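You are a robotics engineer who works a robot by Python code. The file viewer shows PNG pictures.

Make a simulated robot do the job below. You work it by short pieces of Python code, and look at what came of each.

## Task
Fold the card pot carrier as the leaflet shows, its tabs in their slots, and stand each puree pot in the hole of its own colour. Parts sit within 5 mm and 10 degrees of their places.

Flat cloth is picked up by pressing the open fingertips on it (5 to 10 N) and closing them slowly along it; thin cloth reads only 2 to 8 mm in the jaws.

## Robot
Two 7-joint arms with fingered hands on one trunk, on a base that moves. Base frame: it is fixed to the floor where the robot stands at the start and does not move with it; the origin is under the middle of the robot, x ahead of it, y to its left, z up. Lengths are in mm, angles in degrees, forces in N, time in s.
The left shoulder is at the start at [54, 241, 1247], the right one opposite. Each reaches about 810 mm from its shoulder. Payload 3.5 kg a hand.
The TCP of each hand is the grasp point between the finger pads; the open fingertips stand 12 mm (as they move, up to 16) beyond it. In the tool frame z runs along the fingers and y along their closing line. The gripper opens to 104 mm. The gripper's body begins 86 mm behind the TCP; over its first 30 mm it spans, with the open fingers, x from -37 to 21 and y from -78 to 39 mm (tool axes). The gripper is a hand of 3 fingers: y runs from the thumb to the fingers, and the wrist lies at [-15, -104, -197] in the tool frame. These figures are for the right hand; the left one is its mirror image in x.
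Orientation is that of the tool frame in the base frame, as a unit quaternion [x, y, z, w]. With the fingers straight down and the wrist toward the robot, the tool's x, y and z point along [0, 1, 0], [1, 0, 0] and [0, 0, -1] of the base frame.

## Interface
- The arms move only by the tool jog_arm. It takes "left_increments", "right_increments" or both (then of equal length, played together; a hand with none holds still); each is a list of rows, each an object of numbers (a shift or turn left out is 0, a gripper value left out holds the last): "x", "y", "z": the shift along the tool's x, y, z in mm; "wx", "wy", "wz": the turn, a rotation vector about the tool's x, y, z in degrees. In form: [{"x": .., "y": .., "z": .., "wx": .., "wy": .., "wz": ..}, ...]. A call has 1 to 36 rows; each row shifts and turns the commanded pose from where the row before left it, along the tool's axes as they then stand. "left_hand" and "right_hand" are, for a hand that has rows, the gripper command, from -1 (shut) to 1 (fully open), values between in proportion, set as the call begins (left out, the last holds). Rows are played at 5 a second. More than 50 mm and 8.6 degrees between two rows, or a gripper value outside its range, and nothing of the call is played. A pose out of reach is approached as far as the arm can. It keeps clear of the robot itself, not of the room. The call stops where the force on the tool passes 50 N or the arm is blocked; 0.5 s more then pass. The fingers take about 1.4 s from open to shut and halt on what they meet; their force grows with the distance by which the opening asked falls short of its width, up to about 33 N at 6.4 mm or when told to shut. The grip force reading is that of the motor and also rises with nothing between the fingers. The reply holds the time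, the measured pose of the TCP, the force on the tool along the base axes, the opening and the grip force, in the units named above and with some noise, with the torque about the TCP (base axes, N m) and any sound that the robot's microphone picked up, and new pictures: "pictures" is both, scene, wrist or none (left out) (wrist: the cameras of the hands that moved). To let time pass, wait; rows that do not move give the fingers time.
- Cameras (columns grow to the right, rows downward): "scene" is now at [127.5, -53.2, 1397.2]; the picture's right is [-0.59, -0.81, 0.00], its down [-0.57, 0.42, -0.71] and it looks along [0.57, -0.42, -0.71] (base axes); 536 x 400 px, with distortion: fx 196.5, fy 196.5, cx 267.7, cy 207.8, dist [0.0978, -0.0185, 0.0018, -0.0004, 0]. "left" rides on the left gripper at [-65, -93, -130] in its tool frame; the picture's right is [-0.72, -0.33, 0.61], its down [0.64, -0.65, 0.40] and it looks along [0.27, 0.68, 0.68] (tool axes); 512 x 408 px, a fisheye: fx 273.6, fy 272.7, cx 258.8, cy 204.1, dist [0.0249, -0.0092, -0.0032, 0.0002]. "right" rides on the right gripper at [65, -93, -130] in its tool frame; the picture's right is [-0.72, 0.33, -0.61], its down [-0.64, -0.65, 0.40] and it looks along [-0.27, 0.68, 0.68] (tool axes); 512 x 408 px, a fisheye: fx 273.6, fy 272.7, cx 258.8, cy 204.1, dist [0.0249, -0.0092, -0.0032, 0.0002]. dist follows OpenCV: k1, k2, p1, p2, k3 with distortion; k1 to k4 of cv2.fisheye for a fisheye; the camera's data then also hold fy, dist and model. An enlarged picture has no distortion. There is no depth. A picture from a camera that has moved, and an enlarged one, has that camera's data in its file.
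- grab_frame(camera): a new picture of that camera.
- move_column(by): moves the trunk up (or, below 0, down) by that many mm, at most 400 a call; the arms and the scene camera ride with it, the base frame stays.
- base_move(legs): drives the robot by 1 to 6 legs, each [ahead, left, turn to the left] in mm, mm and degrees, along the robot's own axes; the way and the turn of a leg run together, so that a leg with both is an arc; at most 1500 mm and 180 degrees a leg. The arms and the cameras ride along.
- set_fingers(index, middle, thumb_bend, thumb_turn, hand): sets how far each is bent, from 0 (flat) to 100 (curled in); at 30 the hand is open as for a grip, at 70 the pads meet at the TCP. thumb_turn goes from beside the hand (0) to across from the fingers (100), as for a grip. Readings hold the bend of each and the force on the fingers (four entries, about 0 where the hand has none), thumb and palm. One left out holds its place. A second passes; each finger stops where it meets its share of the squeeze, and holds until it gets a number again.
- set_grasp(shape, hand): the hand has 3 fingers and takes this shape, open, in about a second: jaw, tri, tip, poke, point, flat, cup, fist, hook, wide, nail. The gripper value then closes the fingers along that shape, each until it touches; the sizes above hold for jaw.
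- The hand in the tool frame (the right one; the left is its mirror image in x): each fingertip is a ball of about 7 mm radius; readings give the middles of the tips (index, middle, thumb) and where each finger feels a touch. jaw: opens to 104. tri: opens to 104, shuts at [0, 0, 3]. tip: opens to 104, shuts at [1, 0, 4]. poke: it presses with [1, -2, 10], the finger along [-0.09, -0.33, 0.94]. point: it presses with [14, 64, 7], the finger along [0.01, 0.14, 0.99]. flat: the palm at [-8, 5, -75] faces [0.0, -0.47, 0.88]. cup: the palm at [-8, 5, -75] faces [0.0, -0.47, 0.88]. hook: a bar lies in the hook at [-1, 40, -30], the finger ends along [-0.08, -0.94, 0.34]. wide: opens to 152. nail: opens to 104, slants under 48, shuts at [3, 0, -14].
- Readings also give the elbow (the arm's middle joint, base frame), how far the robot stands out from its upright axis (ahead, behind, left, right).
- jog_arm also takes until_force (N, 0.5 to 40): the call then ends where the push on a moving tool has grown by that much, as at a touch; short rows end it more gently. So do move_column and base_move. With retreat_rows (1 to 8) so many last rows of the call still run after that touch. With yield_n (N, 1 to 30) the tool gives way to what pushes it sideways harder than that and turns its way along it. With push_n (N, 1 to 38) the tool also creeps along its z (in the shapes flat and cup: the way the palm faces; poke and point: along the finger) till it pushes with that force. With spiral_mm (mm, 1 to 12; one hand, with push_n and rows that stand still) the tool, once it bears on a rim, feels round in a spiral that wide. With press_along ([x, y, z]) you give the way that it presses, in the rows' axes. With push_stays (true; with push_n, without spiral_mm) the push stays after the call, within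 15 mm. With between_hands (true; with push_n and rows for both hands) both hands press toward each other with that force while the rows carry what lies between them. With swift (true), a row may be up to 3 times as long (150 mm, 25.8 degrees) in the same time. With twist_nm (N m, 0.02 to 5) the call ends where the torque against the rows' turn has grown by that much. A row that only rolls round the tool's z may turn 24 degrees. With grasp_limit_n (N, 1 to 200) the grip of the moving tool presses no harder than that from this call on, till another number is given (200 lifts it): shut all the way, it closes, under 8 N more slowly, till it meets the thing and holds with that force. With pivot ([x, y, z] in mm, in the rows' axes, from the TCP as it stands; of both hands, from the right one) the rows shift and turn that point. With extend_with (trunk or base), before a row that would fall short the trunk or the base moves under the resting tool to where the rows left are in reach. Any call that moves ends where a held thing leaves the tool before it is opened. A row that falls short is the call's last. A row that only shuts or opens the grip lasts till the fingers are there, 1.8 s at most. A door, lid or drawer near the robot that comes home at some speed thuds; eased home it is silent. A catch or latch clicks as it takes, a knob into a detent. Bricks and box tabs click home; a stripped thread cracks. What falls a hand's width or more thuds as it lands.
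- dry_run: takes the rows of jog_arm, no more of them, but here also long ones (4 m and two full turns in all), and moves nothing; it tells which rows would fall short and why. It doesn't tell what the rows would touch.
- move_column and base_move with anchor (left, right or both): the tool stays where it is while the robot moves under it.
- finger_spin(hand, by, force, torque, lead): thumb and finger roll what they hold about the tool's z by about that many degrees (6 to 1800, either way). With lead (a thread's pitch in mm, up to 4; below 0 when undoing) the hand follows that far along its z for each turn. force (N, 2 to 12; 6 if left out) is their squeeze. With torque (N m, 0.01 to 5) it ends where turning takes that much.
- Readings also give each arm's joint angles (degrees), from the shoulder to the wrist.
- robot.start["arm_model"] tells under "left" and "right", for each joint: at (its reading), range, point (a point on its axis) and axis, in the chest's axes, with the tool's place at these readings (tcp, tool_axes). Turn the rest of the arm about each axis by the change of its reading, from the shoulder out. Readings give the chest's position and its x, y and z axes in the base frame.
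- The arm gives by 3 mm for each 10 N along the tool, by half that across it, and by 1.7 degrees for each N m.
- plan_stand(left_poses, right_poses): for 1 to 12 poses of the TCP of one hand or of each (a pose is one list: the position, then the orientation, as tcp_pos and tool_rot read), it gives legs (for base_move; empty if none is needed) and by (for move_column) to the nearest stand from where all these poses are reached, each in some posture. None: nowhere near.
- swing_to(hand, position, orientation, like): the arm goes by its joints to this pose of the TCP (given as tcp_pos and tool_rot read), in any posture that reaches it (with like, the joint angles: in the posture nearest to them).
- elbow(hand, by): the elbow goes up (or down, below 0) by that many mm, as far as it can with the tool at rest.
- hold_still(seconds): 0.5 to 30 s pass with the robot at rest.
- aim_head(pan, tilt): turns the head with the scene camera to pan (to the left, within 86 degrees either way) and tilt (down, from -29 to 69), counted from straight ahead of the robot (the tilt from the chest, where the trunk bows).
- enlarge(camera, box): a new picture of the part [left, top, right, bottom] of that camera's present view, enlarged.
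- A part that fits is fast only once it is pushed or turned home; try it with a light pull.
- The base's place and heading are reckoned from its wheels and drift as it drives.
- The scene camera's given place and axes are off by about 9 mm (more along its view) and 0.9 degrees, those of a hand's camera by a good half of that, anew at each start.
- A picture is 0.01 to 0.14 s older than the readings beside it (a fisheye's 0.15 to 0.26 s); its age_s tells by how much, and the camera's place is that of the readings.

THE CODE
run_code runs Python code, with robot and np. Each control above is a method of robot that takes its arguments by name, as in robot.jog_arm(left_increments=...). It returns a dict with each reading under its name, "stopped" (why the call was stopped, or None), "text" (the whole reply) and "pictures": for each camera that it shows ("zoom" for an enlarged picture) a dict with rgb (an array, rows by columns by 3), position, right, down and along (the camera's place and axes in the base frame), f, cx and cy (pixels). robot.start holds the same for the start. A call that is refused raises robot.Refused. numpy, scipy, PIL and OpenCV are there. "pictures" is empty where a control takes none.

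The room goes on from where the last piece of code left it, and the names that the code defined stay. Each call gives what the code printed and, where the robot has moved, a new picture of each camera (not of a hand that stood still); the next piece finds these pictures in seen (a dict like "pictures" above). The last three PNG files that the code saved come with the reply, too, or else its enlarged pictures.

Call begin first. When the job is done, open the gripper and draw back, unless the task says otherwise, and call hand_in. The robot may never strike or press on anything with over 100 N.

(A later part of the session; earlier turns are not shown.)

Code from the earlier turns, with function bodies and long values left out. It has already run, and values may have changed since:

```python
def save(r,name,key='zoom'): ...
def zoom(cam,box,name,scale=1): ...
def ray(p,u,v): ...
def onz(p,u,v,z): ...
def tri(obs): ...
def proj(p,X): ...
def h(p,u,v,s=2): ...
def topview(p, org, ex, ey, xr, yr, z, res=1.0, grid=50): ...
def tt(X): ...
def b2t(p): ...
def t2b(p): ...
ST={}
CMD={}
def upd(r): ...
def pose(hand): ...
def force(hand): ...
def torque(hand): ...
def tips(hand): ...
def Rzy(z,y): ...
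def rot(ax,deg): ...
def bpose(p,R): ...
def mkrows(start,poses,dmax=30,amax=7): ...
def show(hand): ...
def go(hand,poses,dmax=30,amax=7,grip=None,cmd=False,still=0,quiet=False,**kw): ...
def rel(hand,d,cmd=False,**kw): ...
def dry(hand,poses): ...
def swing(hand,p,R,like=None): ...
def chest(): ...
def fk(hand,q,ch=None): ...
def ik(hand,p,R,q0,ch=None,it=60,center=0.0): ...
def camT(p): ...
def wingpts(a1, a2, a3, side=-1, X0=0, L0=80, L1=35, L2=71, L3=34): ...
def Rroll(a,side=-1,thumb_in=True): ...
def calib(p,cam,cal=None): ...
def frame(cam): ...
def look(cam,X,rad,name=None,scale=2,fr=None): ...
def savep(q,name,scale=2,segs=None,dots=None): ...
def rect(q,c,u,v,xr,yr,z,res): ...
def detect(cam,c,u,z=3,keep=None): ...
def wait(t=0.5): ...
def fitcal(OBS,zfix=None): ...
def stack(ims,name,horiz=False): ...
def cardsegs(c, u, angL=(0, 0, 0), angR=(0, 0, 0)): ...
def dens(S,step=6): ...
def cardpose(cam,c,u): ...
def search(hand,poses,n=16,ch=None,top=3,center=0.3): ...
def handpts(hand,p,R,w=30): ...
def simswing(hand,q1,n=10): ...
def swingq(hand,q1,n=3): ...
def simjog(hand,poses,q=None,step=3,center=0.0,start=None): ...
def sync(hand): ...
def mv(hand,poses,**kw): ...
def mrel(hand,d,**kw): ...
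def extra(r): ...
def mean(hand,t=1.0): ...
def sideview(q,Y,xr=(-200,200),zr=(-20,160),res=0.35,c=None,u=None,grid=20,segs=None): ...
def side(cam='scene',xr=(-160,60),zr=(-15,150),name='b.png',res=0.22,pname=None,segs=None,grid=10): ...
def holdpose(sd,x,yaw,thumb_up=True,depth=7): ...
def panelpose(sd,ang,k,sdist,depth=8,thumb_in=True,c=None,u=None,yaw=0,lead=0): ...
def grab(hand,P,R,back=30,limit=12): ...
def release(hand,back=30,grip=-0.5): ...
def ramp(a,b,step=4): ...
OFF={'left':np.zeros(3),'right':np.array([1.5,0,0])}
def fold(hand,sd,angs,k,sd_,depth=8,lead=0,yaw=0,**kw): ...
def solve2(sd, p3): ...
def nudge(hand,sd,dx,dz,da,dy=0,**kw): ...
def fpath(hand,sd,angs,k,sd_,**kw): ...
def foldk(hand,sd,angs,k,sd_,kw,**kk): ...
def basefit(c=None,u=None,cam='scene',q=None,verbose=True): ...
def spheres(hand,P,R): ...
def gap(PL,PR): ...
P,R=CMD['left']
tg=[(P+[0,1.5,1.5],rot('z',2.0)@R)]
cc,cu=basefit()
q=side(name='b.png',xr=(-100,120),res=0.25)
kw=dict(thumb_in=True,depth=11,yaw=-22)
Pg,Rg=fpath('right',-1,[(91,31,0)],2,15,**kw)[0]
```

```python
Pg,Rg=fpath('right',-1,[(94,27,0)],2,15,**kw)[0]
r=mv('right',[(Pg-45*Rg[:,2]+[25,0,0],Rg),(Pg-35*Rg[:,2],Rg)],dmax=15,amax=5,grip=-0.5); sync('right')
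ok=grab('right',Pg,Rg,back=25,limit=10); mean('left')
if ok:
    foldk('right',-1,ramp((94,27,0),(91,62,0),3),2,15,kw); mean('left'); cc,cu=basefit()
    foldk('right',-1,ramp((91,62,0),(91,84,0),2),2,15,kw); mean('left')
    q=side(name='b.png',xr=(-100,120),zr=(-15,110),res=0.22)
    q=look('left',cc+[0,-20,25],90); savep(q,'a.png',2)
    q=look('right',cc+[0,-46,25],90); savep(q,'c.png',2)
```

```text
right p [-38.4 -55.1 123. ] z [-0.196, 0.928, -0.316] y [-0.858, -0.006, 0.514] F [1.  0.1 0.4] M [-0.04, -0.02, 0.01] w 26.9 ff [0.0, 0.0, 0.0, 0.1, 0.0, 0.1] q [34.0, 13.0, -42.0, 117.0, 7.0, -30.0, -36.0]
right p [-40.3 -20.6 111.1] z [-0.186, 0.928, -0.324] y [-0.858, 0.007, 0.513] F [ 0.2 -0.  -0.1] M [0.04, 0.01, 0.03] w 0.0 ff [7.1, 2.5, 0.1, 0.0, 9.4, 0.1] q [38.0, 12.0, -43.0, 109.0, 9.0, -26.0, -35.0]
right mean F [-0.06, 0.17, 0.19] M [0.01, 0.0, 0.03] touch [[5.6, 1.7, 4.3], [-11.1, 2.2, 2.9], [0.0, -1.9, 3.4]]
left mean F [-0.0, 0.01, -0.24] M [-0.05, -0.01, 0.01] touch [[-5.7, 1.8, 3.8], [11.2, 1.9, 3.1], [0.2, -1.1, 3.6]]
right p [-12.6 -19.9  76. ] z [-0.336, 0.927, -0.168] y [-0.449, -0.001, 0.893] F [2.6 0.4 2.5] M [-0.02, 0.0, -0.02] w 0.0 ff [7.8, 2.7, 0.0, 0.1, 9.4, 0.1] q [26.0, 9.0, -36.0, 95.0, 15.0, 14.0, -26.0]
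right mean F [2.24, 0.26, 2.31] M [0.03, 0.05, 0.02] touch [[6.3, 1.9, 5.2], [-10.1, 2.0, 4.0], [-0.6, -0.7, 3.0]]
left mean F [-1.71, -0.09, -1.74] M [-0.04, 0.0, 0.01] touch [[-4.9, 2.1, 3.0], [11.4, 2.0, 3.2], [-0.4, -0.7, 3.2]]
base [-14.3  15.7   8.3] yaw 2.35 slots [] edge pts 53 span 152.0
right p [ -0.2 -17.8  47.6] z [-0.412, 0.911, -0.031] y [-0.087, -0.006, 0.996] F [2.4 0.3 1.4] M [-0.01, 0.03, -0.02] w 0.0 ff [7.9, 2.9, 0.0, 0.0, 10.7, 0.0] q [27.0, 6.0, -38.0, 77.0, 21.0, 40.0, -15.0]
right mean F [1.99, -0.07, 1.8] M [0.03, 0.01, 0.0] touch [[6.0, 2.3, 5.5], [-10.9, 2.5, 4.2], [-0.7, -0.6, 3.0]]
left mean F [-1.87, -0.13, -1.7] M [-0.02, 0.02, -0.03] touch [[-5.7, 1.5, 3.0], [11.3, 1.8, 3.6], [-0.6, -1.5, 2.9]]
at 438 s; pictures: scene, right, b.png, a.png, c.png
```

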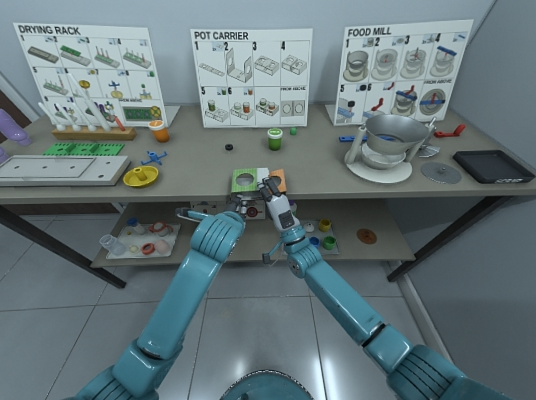

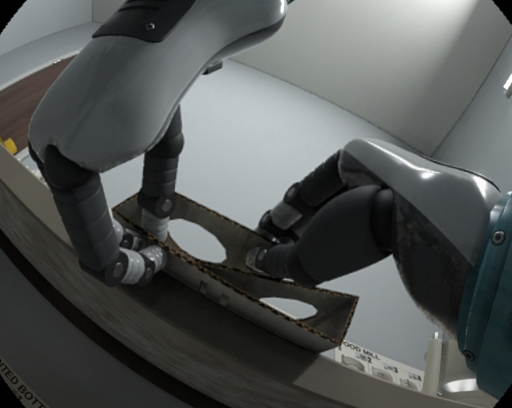

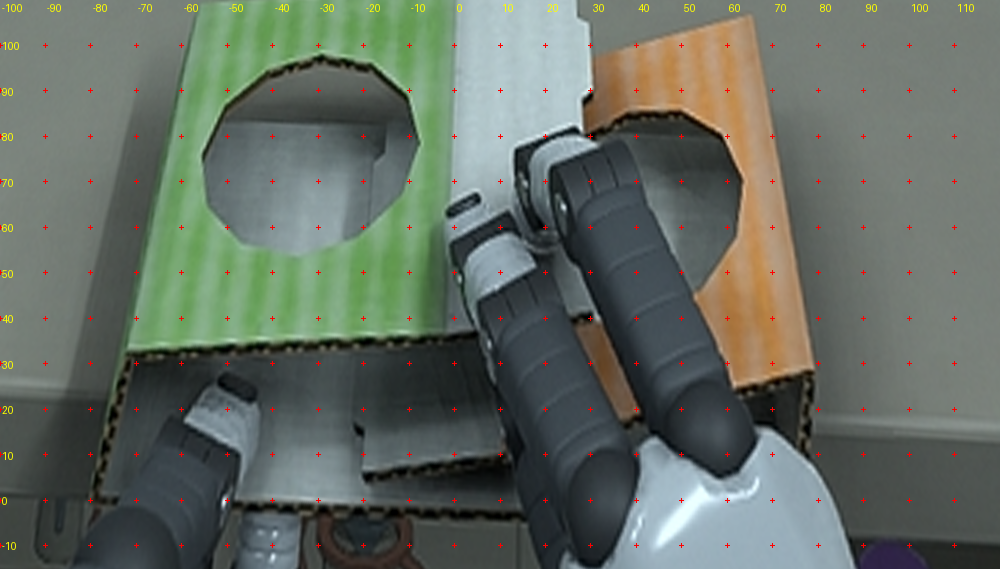

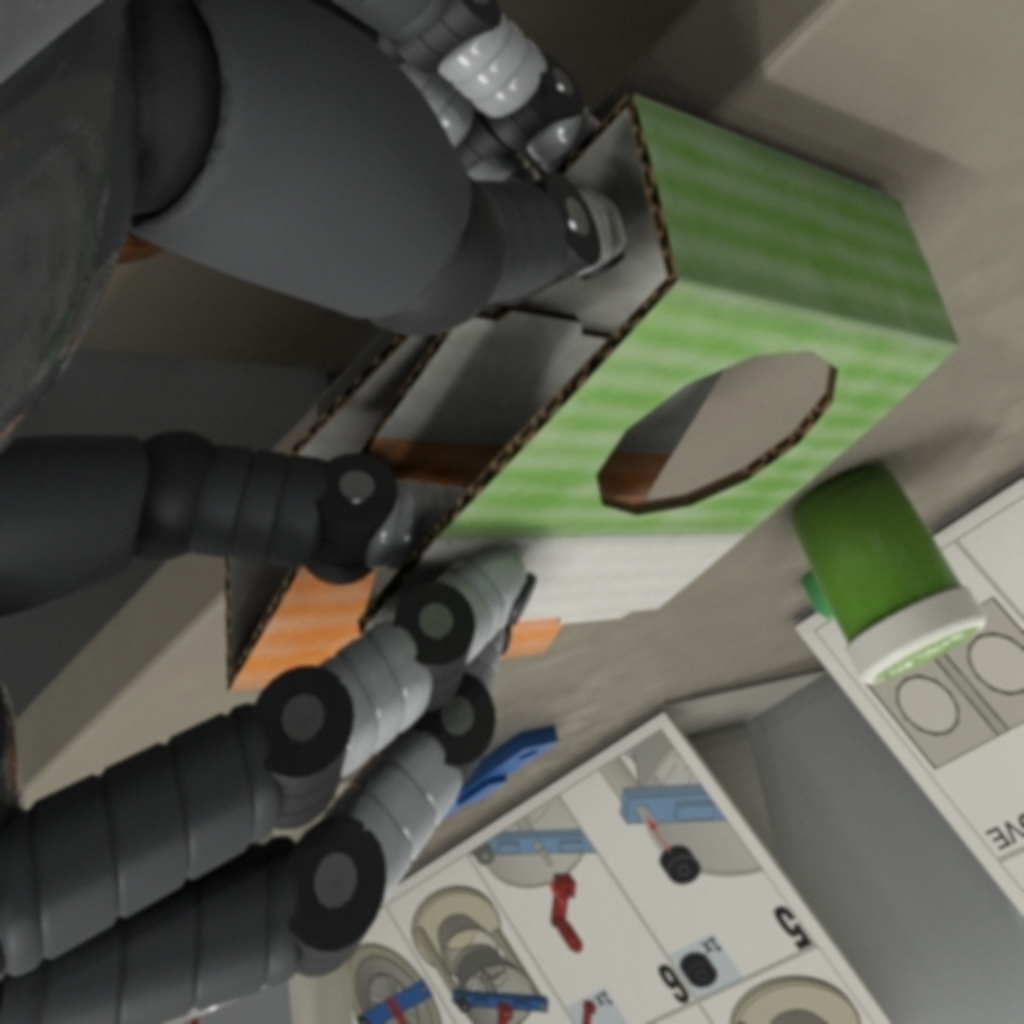

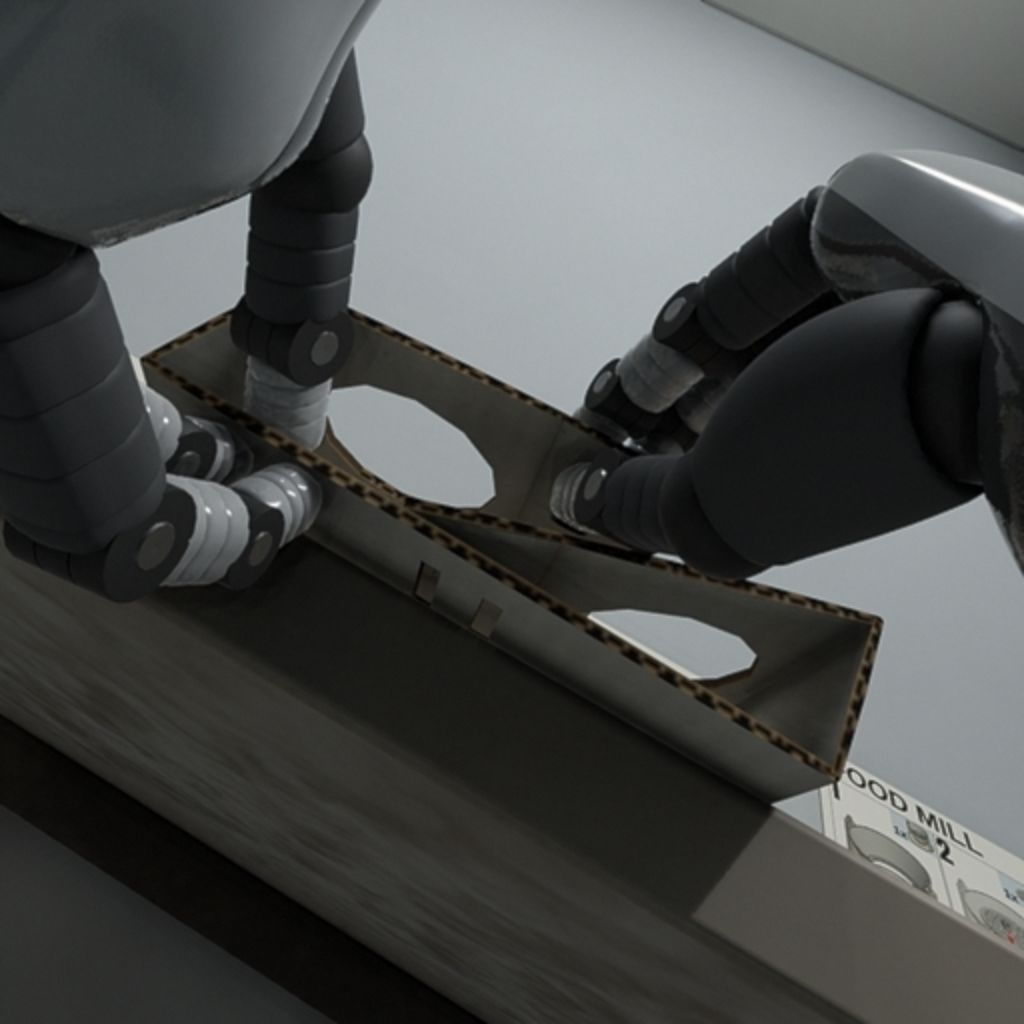

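```python
cc=np.array([-14.3,13.6,8.3]); cu=rot('z',-0.1)@np.array([1.,0,0])
P,R=CMD['right']; print(P)
Pn,Rn=fpath('right',-1,[(82,93,0)],2,15,**kw)[0]; print(Pn)
r=mv('right',[(Pn,Rn)],dmax=1,amax=1); mean('right'); mean('left')
q=side(name='a.png',xr=(-100,120),zr=(-15,110),res=0.22)
foldk('right',-1,ramp((82,93,0),(91,53,0),3),2,15,kw); mean('left')
release('right',back=35); wait(1); cc,cu=basefit()
P,R=CMD['right']; r=mv('right',[(P+[50,-15,0],R)],dmax=10); wait()
q=side(name='b.png',xr=(-100,120),zr=(-15,130),res=0.22)
```

```text
[ -2.  -18.1  47.4]
[ -8.8 -20.6  47.1]
right p [ -6.7 -21.4  46.5] z [-0.37, 0.929, -0.029] y [-0.085, -0.003, 0.996] F [1.8 0.2 2.1] M [0.0, 0.07, -0.01] w 0.0 ff [7.8, 2.6, 0.0, 0.1, 9.8, 0.1] q [25.0, 3.0, -37.0, 77.0, 20.0, 41.0, -19.0]
right mean F [1.68, 0.46, 1.21] M [0.02, 0.02, -0.03] touch [[6.8, 1.9, 4.6], [-10.4, 1.7, 3.4], [0.4, -0.6, 3.6]]
left mean F [-1.37, -0.58, -1.54] M [0.01, 0.04, 0.01] touch [[-5.6, 1.8, 2.9], [10.3, 2.1, 2.9], [0.4, -1.1, 2.5]]
right p [-17.2 -20.1  88.8] z [-0.301, 0.929, -0.218] y [-0.587, -0.0, 0.809] F [-0.6  0.3  0.1] M [-0.02, 0.02, 0.0] w 0.0 ff [7.2, 2.4, 0.1, 0.0, 9.4, 0.0] q [28.0, 11.0, -37.0, 101.0, 12.0, 2.0, -29.0]
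right mean F [-0.37, -0.04, -0.21] M [0.01, 0.0, 0.01] touch [[6.8, 1.2, 5.2], [-10.7, 1.1, 2.7], [-0.5, -1.4, 2.5]]
left mean F [0.43, -0.16, 0.36] M [0.01, -0.02, 0.0] touch [[-5.8, 1.4, 2.5], [10.2, 1.7, 3.2], [-0.1, -1.4, 3.6]]
right p [ -7.4 -52.1  96.5] z [-0.303, 0.927, -0.22] y [-0.587, -0.0, 0.81] F [-0.7  0.3 -0.2] M [-0.02, -0.03, 0.03] w 24.6 ff [0.0, 0.0, 0.0, 0.0, 0.1, 0.1] q [22.0, 13.0, -36.0, 109.0, 12.0, -1.0, -30.0]
base [-14.3  14.    8.3] yaw -0.71 slots [] edge pts 41 span 150.0
right p [ 45.3 -68.   95.2] z [-0.301, 0.928, -0.219] y [-0.587, 0.001, 0.809] F [ 0.8 -0.1  0.1] M [-0.02, -0.02, 0.0] w 24.6 ff [0.1, 0.0, 0.0, 0.0, 0.0, 0.0] q [19.0, 22.0, -33.0, 115.0, 14.0, 2.0, -26.0]
at 455 s; pictures: scene, right, a.png, b.png
```

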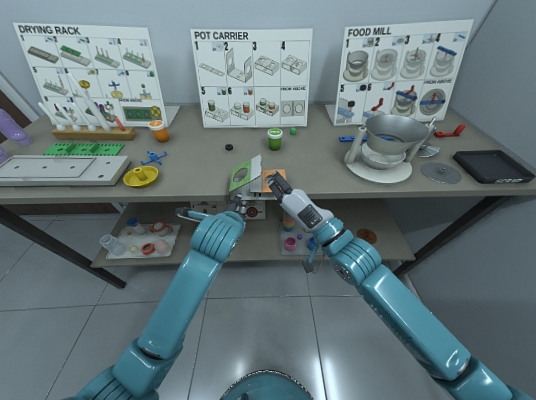

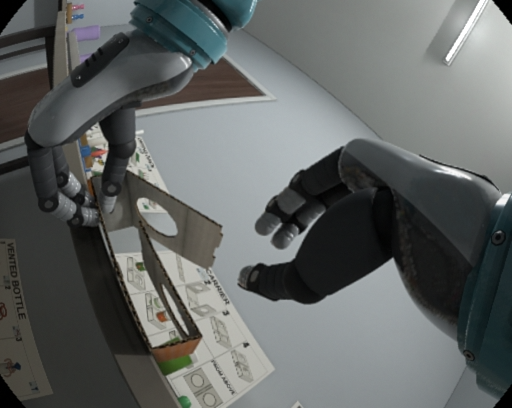

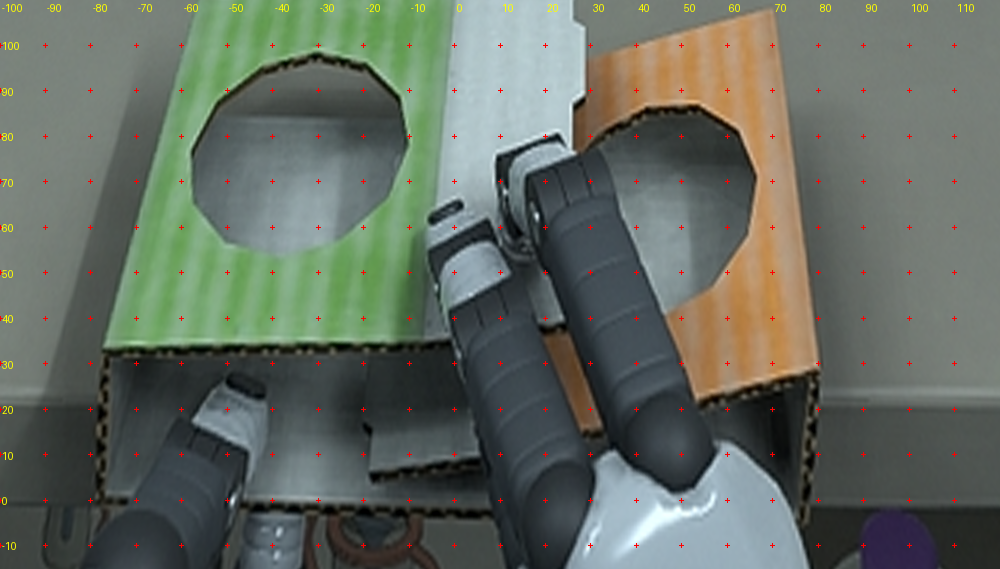

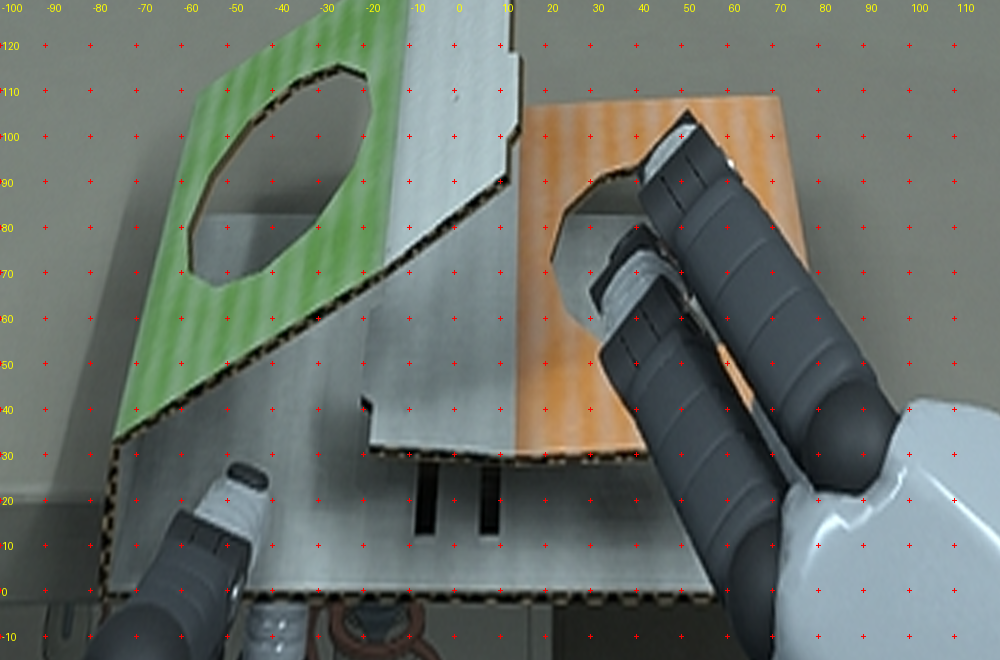

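```python
wait(); show('left'); show('right')
cc,cu=basefit(c=np.array([-14.3,12.5,8.3]),u=rot('z',-0.5)@np.array([1.,0,0]))
print(solve2(1,(13.5,30)),solve2(-1,(-15.5,71)))
kc=dict(depth=10,yaw=12)
Pc,Rc=fpath('right',1,[(81,100,0)],2,18,**kc)[0]; print(Pc)
tg=[(Pc-45*Rc[:,2]+[20,0,25],Rc),(Pc-32*Rc[:,2],Rc)]
d=dry('right',tg+[(Pc,Rc)])
if 'every row' in d['text']:
    sync('right'); r=mv('right',tg,dmax=10,amax=4,grip=-0.62); sync('right'); r=mv('right',[(Pc-25*Rc[:,2],Rc)],dmax=3); wait(); show('right')
q=side(name='a.png',xr=(-100,120),zr=(-15,110),res=0.22)
q=look('left',cc+[0,-30,20],70); savep(q,'b.png',2)
q=look('right',Pc,60); savep(q,'c.png',2);
```

```text
left p [-64.4 -25.5   8.8] z [0.153, 0.988, -0.012] y [0.002, -0.012, -1.0] F [-0.5  0.7  0.4] M [-0.01, -0.02, 0.02] w 1.2 ff [8.0, 4.0, 0.0, 0.0, 12.2, 0.1] q [22.0, -2.0, -30.0, 112.0, 164.0, 72.0, 22.0]
right p [ 45.  -67.8  95.2] z [-0.305, 0.927, -0.22] y [-0.587, -0.001, 0.809] F [-0.9 -1.2  0. ] M [-0.0, 0.01, -0.01] w 24.6 ff [0.0, 0.1, 0.0, 0.1, 0.0, 0.1] q [19.0, 22.0, -33.0, 115.0, 14.0, 2.0, -26.0]
base [-14.6  14.    8.3] yaw -0.72 slots [-0.3] edge pts 108 span 132.0
[ 79.6 101.8] [96.5 49.4]
[-17.4 -21.2  38.1]
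every row is in reach
right fingertips at the last pose, as now bent (base frame): [[395.0, -362.0, 874.0], [391.0, -378.0, 875.0], [392.0, -368.0, 834.0]]
right p [-13.6 -53.5  39.4] z [-0.193, 0.981, -0.005] y [-0.018, 0.002, 1.0] F [-1.  -0.3 -1.3] M [0.01, 0.01, -0.02] w 18.2 ff [0.1, 0.1, 0.1, 0.0, 0.0, 0.0] q [18.0, -4.0, -38.0, 77.0, 27.0, 48.0, -35.0]
right p [-12.6 -44.4  37.6] z [-0.194, 0.981, -0.006] y [-0.021, 0.002, 1.0] F [1.1 0.8 1.1] M [-0.02, -0.02, 0.0] w 18.2 ff [0.1, 0.0, 0.0, 0.0, 0.0, 0.1] q [21.0, -2.0, -40.0, 76.0, 31.0, 50.0, -36.0]
right p [-12.8 -44.5  37.9] z [-0.194, 0.981, -0.006] y [-0.021, 0.002, 1.0] F [-0.9 -0.2  0.2] M [-0.01, -0.0, 0.0] w 18.2 ff [0.0, 0.0, 0.1, 0.0, 0.0, 0.0] q [21.0, -2.0, -40.0, 76.0, 31.0, 49.0, -36.0]
at 461 s; pictures: scene, right, a.png, b.png, c.png
```

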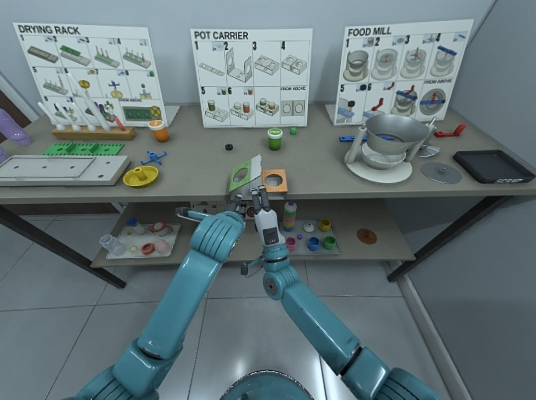

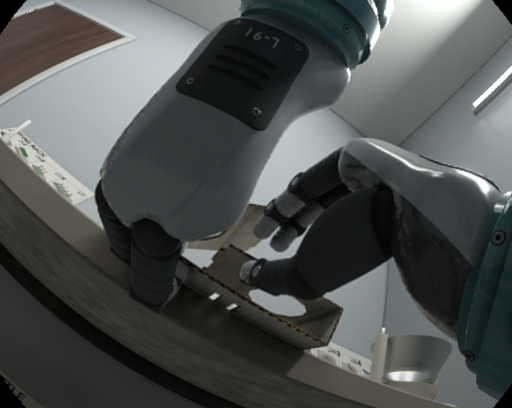

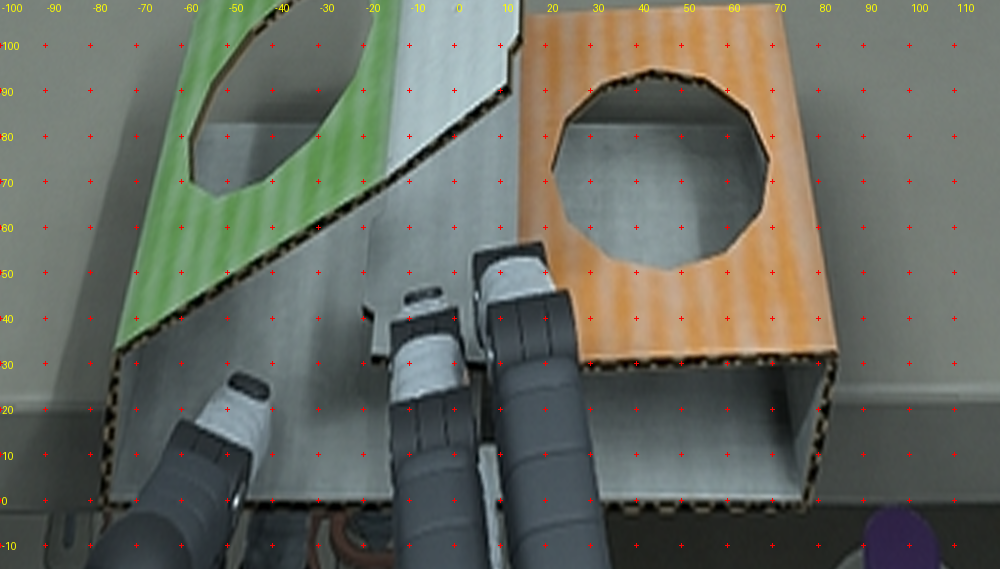

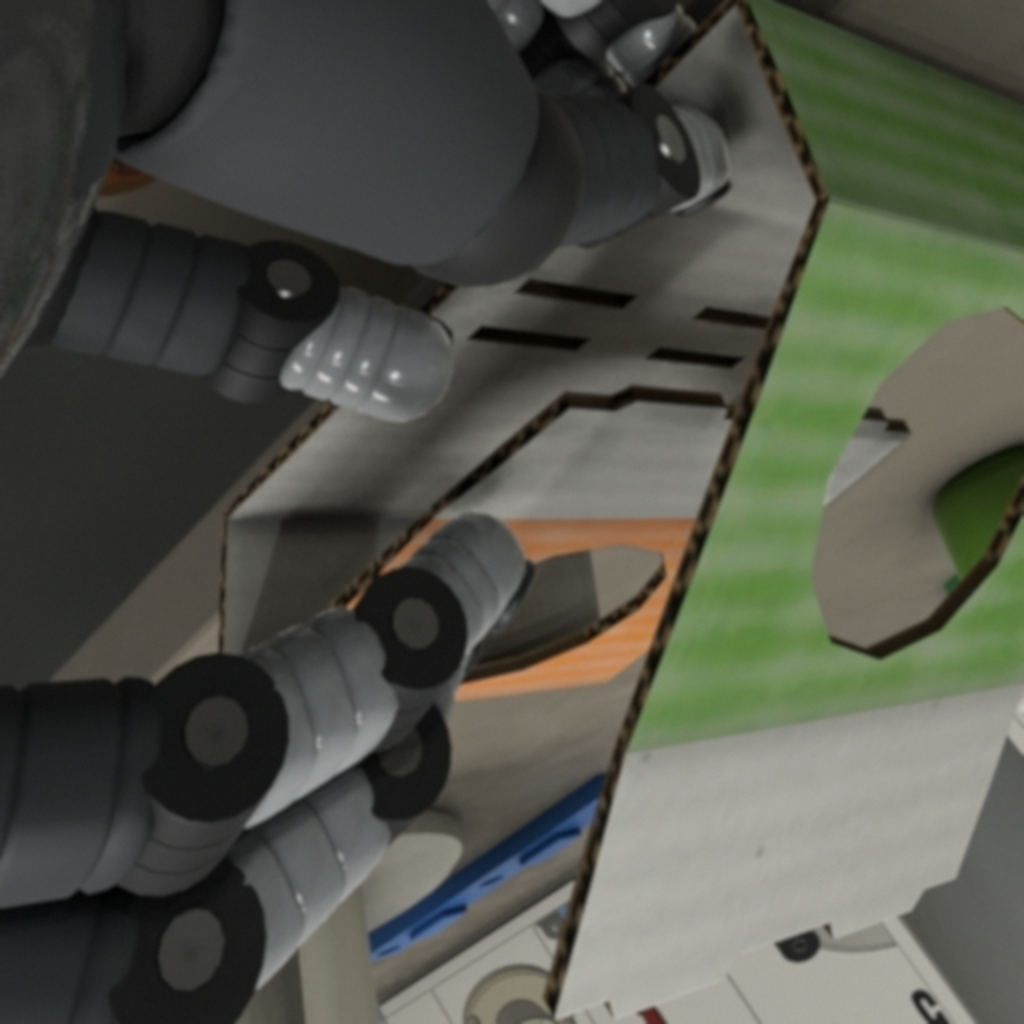

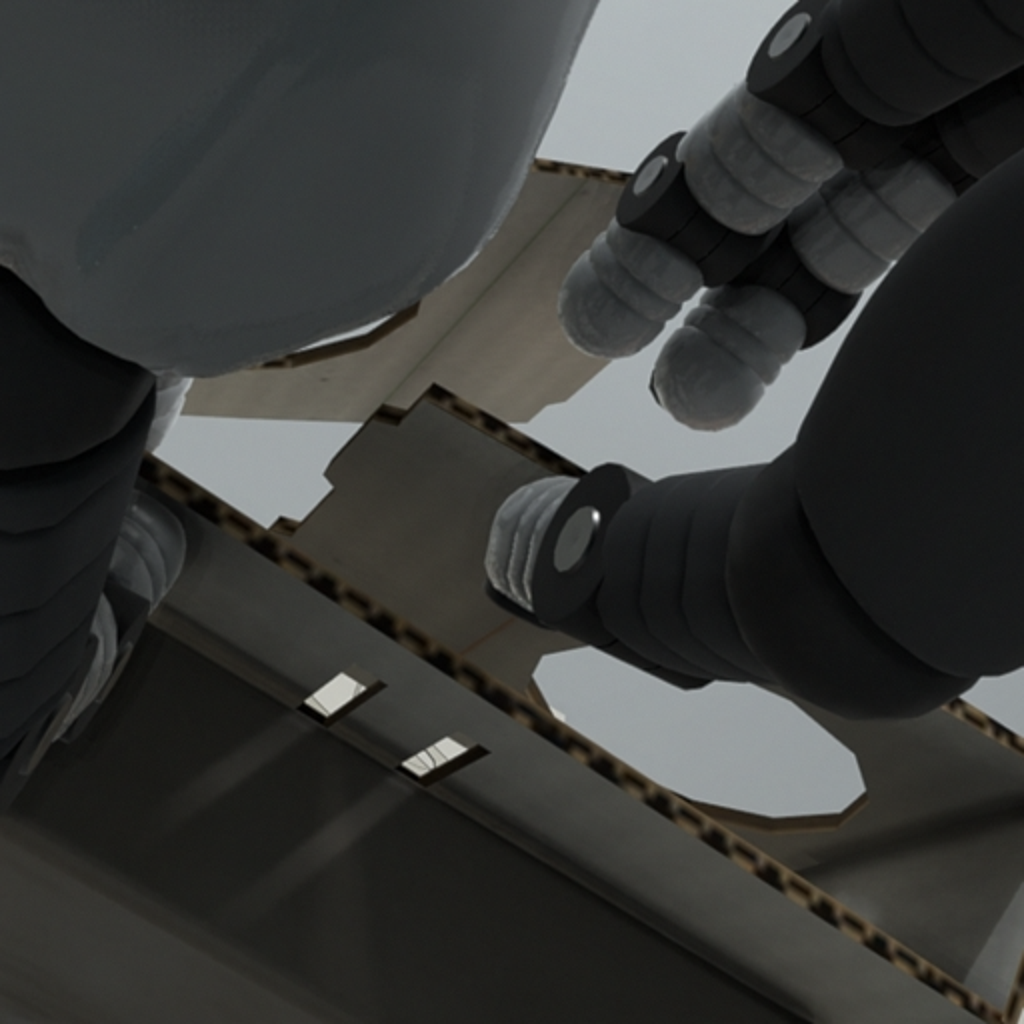

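```python
ok=grab('right',Pc,Rc,back=24,limit=12); mean('left')
if ok:
    foldk('right',1,ramp((81,100,0),(80,91,30),3),2,18,kc); mean('left')
    foldk('right',1,ramp((80,91,30),(80,88,75),3),2,18,kc); mean('left')
    q=side(name='a.png',xr=(-60,120),zr=(-15,90),res=0.18)
    q=look('left',cc+[10,-30,20],60); savep(q,'b.png',2)
    q=look('right',cc+[20,-46,25],70); savep(q,'c.png',2);
```

```text
right p [-16.1 -18.8  37.4] z [-0.194, 0.981, -0.006] y [-0.021, 0.002, 1.0] F [ 0.  -0.1 -0.6] M [0.05, 0.02, -0.01] w 6.2 ff [6.4, 1.6, 0.0, 0.1, 8.1, 0.0] q [28.0, -1.0, -45.0, 70.0, 40.0, 53.0, -39.0]
right mean F [-0.21, -0.06, -0.14] M [0.02, 0.03, 0.04] touch [[6.6, 1.6, 2.1], [-11.3, 4.1, 2.6], [0.9, -1.3, 1.4]]
left mean F [0.2, 0.12, -0.15] M [-0.01, -0.01, -0.01] touch [[-5.4, 2.3, 2.7], [10.3, 2.2, 3.3], [-0.6, -1.5, 1.8]]
right p [-15.7 -19.7  43.8] z [-0.175, 0.981, -0.077] y [-0.358, 0.009, 0.934] F [-1.9 -0.3 -0.1] M [0.01, 0.05, 0.0] w 5.5 ff [7.6, 0.4, 0.1, 0.0, 8.4, 0.0] q [26.0, 5.0, -43.0, 82.0, 37.0, 34.0, -52.0]
right mean F [-0.7, 0.15, -0.76] M [0.01, 0.04, 0.01] touch [[7.5, 3.2, 3.7], [-10.0, -0.4, 2.9], [1.0, 0.3, 1.2]]
left mean F [0.52, 0.06, 0.31] M [0.01, -0.06, 0.02] touch [[-7.0, 2.2, 3.3], [9.5, 1.3, 3.2], [0.0, -0.4, 4.0]]
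right p [ -5.5 -20.4  38.1] z [-0.08, 0.979, -0.187] y [-0.893, 0.013, 0.449] F [-2.3 -0.  -0.9] M [-0.01, 0.09, 0.06] w 4.9 ff [9.2, 0.0, 0.0, 0.0, 9.1, 0.1] q [24.0, 8.0, -35.0, 101.0, 24.0, -8.0, -72.0]
right mean F [-1.08, -0.46, -1.01] M [-0.01, 0.07, 0.04] touch [[5.5, 3.2, 3.9], None, [0.2, -1.4, 1.3]]
left mean F [1.28, 0.14, 2.35] M [-0.03, -0.07, -0.02] touch [[-6.8, 1.8, 2.1], [10.1, -0.2, 3.1], [0.2, -2.3, 3.1]]
at 478 s; pictures: scene, right, left, a.png, b.png, c.png
```

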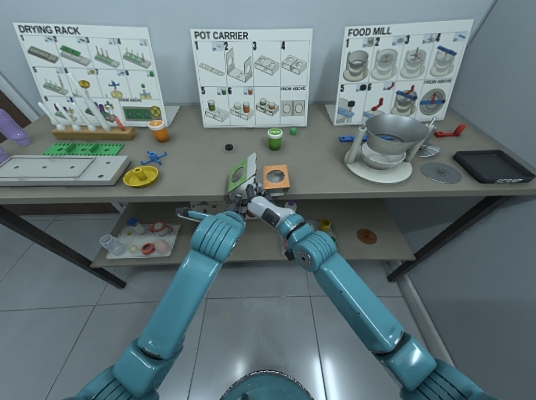

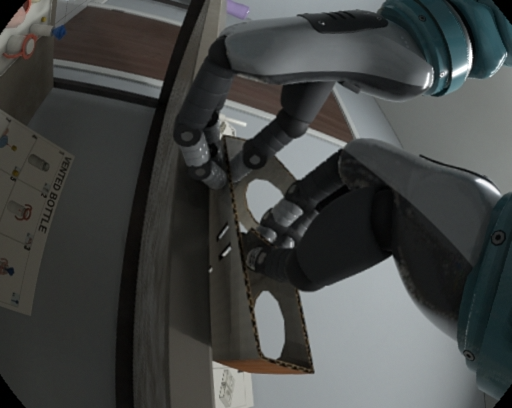

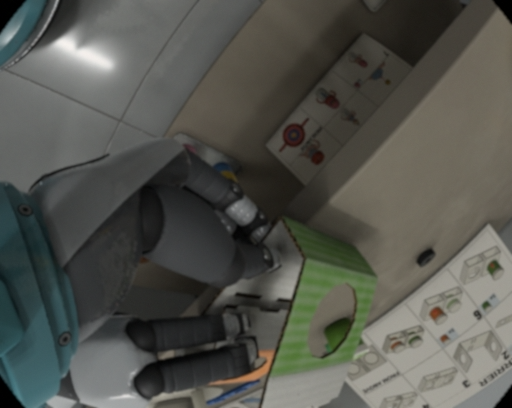

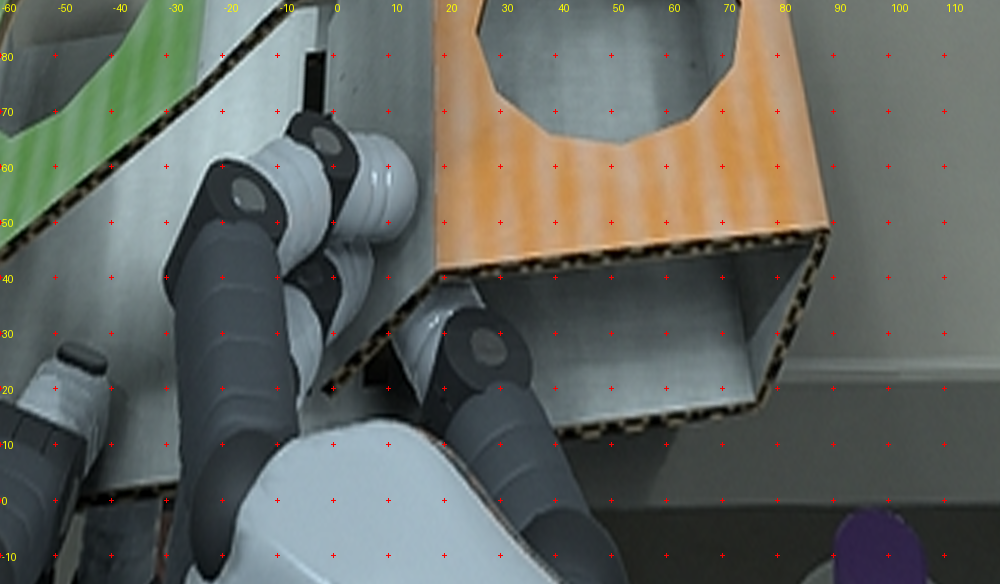

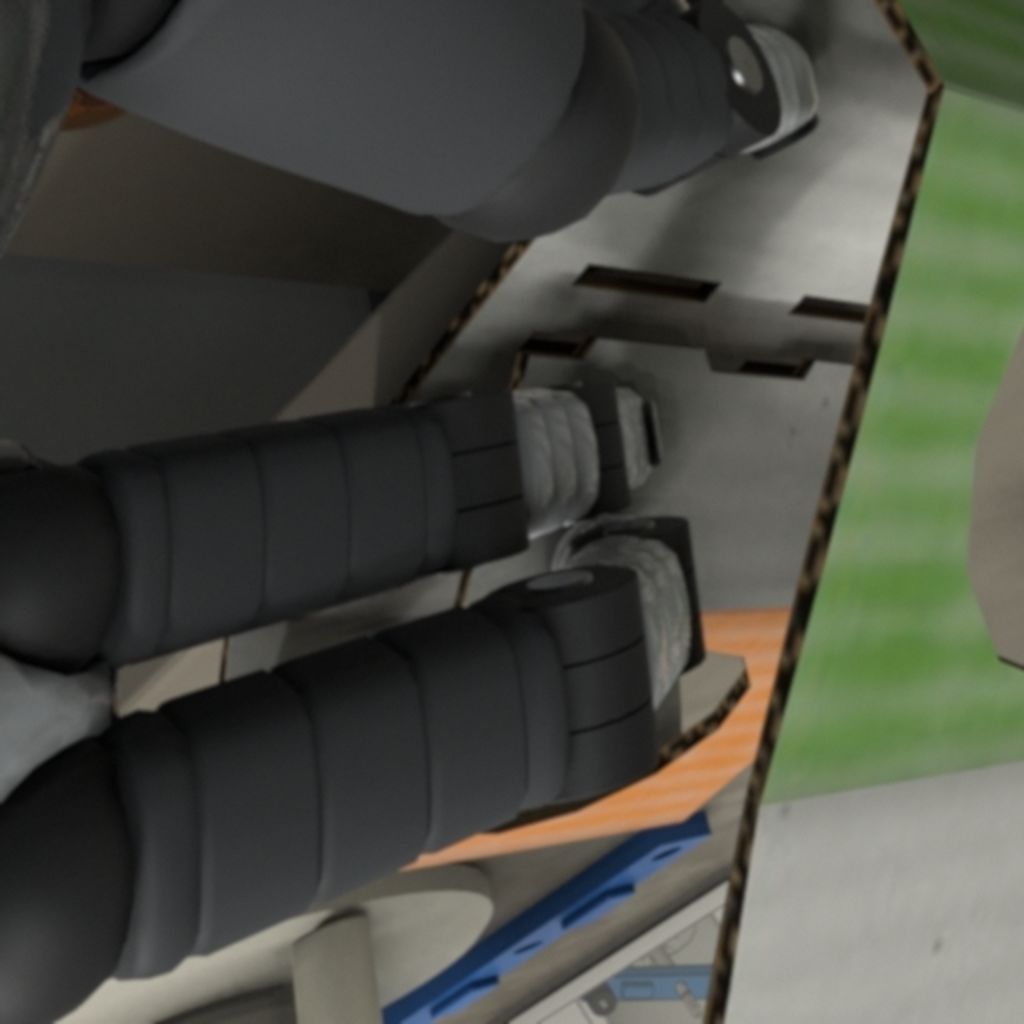

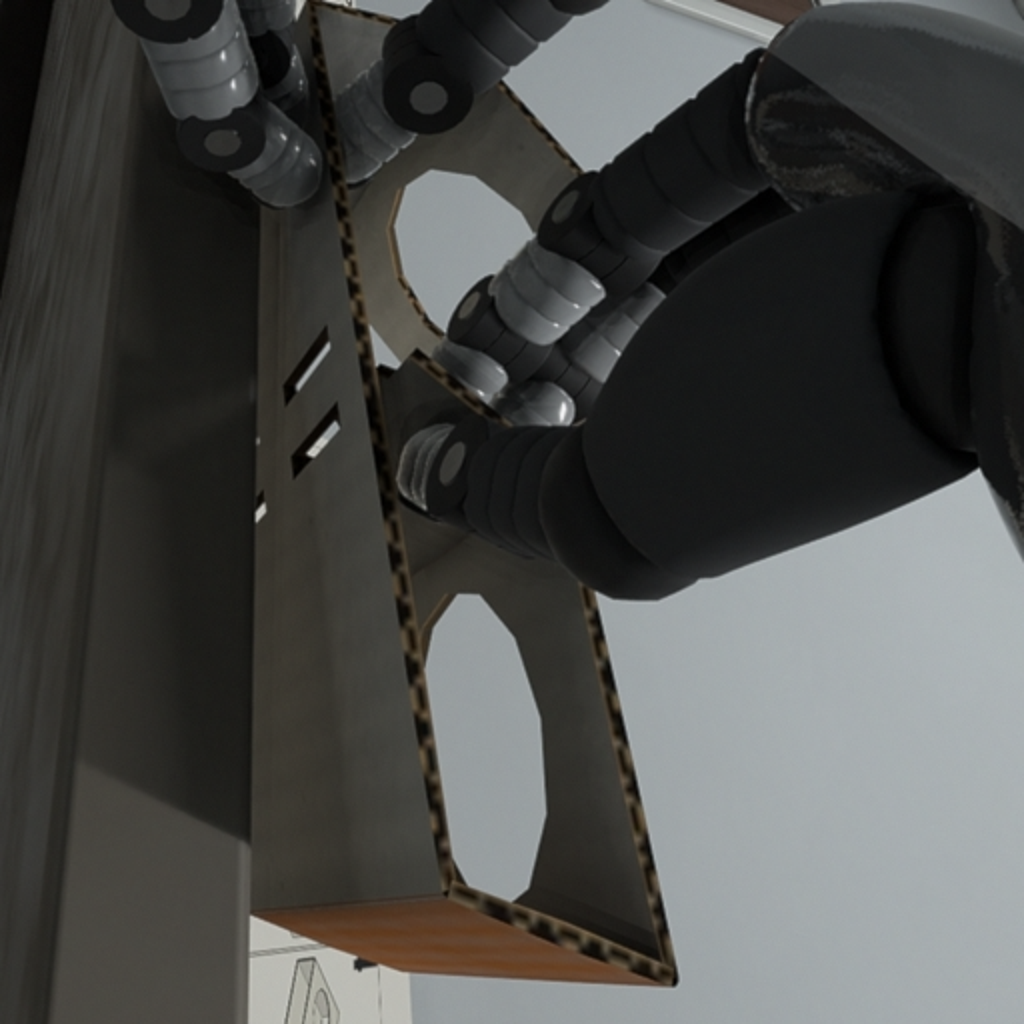

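```python
r=mv('left',[CMD['left']],grip=-1,grasp_limit_n=24,still=4); 
r=mv('right',[CMD['right']],grip=-1,grasp_limit_n=24,still=5); mean('right'); mean('left')
print(ST['right_fingertips'],ST['left_fingertips'])
q=side(name='a.png',xr=(-100,120),zr=(-15,100),res=0.22)
q=look('right',cc+[20,-46,25],70); savep(q,'c.png',2);
P,R=CMD['right']; v_=np.cross([0,0,1],cu)
dry('right',[(P+[8,0,2],rot(v_,-25)@R),(P+[16,0,4],rot(v_,-50)@R),(P+[24,0,8],rot(v_,-75)@R)])
```

```text
left p [-64.  -26.    8.8] z [0.153, 0.988, -0.011] y [0.004, -0.012, -1.0] F [-0.1 -0.3  2.2] M [0.01, -0.06, 0.01] w 0.1 ff [14.1, 5.2, 0.0, 0.0, 21.3, 0.1] q [22.0, -2.0, -30.0, 112.0, 164.0, 72.0, 22.0]
right p [ -5.3 -20.2  37.7] z [-0.08, 0.979, -0.188] y [-0.892, 0.013, 0.452] F [-1.  -0.3 -0.6] M [0.01, 0.07, 0.01] w 3.6 ff [15.1, 4.4, 0.0, 0.0, 19.4, 0.1] q [24.0, 8.0, -35.0, 101.0, 24.0, -8.0, -72.0]
right mean F [-0.66, -0.33, -0.97] M [0.03, 0.1, 0.0] touch [[5.7, 2.6, 3.0], [-10.6, 0.6, 1.6], [-0.2, -2.1, 0.7]]
left mean F [0.04, 0.39, 2.29] M [-0.02, -0.06, 0.01] touch [[-6.0, 2.1, 2.7], [9.9, 1.5, 3.2], [1.5, -1.2, 2.5]]
[[5.9, 6.0, 2.9], [-10.1, 5.5, 2.6], [-0.1, -6.1, 2.1]] [[-4.8, 5.7, 3.4], [11.3, 5.7, 2.5], [0.3, -5.6, 2.8]]
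every row is in reach
right fingertips at the last pose, as now bent (base frame): [[376.0, -404.0, 852.0], [383.0, -394.0, 863.0], [374.0, -407.0, 865.0]]
at 482 s; pictures: scene, a.png, c.png
```

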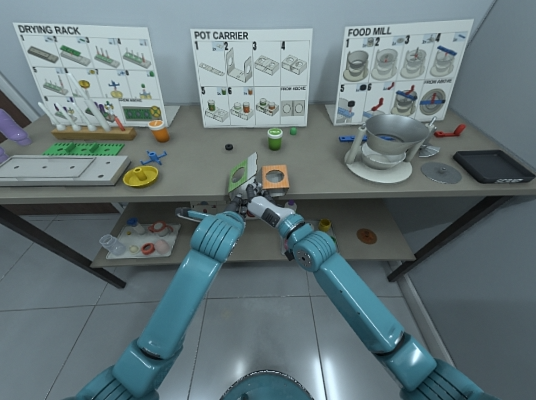

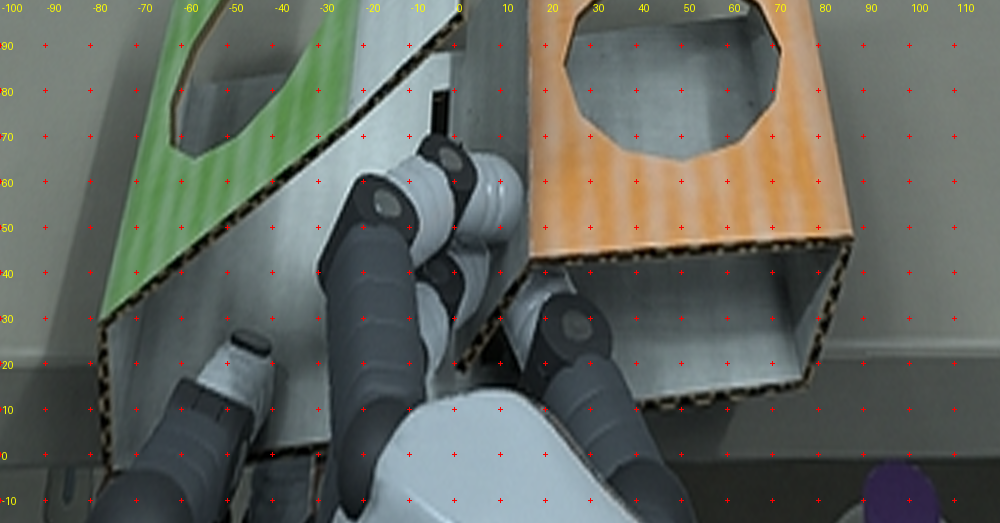

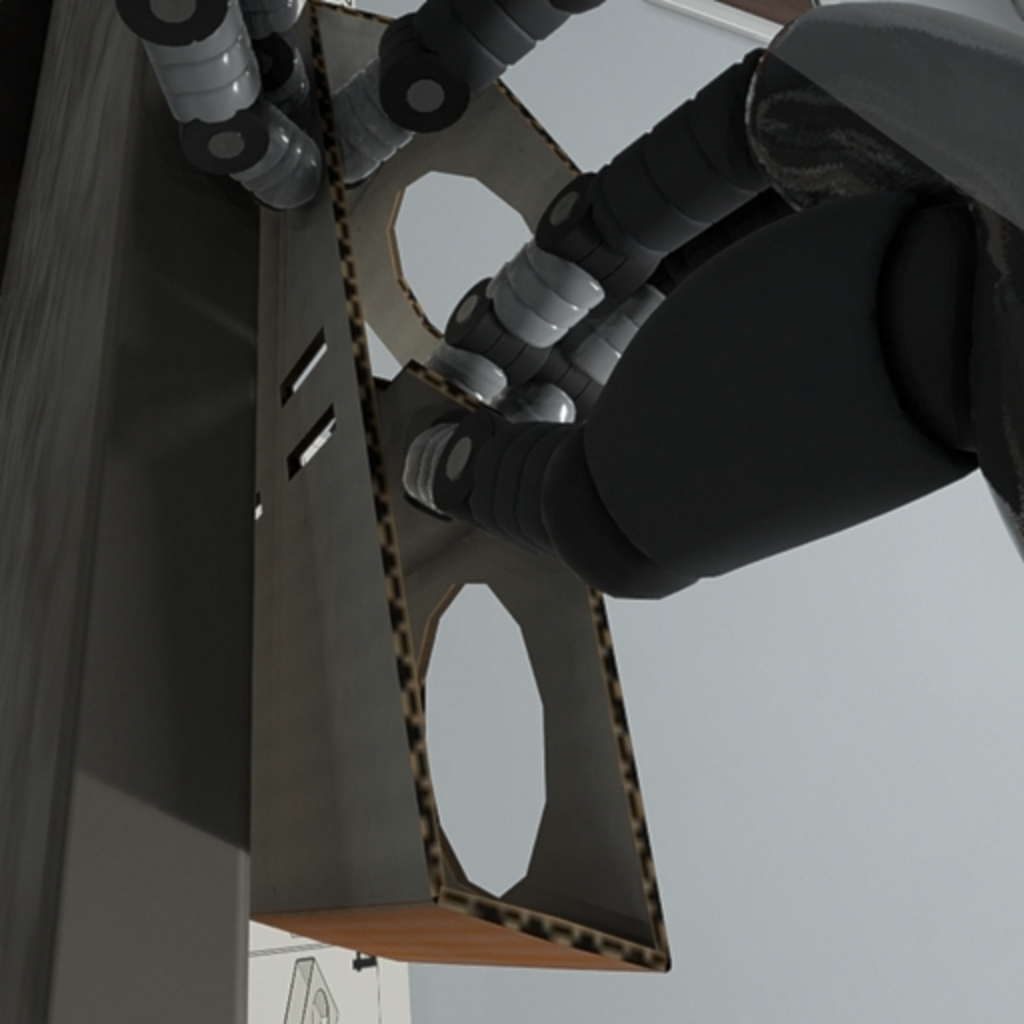

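```python
nudge('right',1,-5,7,6); nudge('right',1,8.4,2.5,32); mean('left')
q=side(name='a.png',xr=(-100,120),zr=(-15,110),res=0.22)
q=look('right',cc+[20,-46,30],70); savep(q,'c.png',2); show('right')
```

```text
right mean F [0.13, -0.77, -1.01] M [0.03, 0.03, 0.08] touch [[4.4, 2.1, 2.9], [-9.5, 0.2, 1.7], [-0.8, -1.7, 1.0]]
right mean F [0.04, -0.14, -1.2] M [0.05, 0.06, -0.02] touch [[4.7, 1.6, 2.2], [-10.0, 0.8, 2.8], [-0.6, -1.8, 1.4]]
left mean F [-0.35, 0.34, 3.55] M [0.03, -0.06, 0.02] touch [[-5.5, 1.6, 3.0], [11.0, 1.8, 3.8], [0.9, -1.5, 3.2]]
right p [  0.3 -19.2  47.8] z [0.054, 0.978, -0.201] y [-0.981, 0.014, -0.195] F [-0.2  0.5 -0.9] M [0.03, 0.1, -0.05] w 3.2 ff [17.0, 2.6, 0.0, 0.1, 22.3, 0.1] q [36.0, 13.0, -45.0, 110.0, 4.0, -45.0, -70.0]
at 490 s; pictures: scene, right, left, a.png, c.png
```

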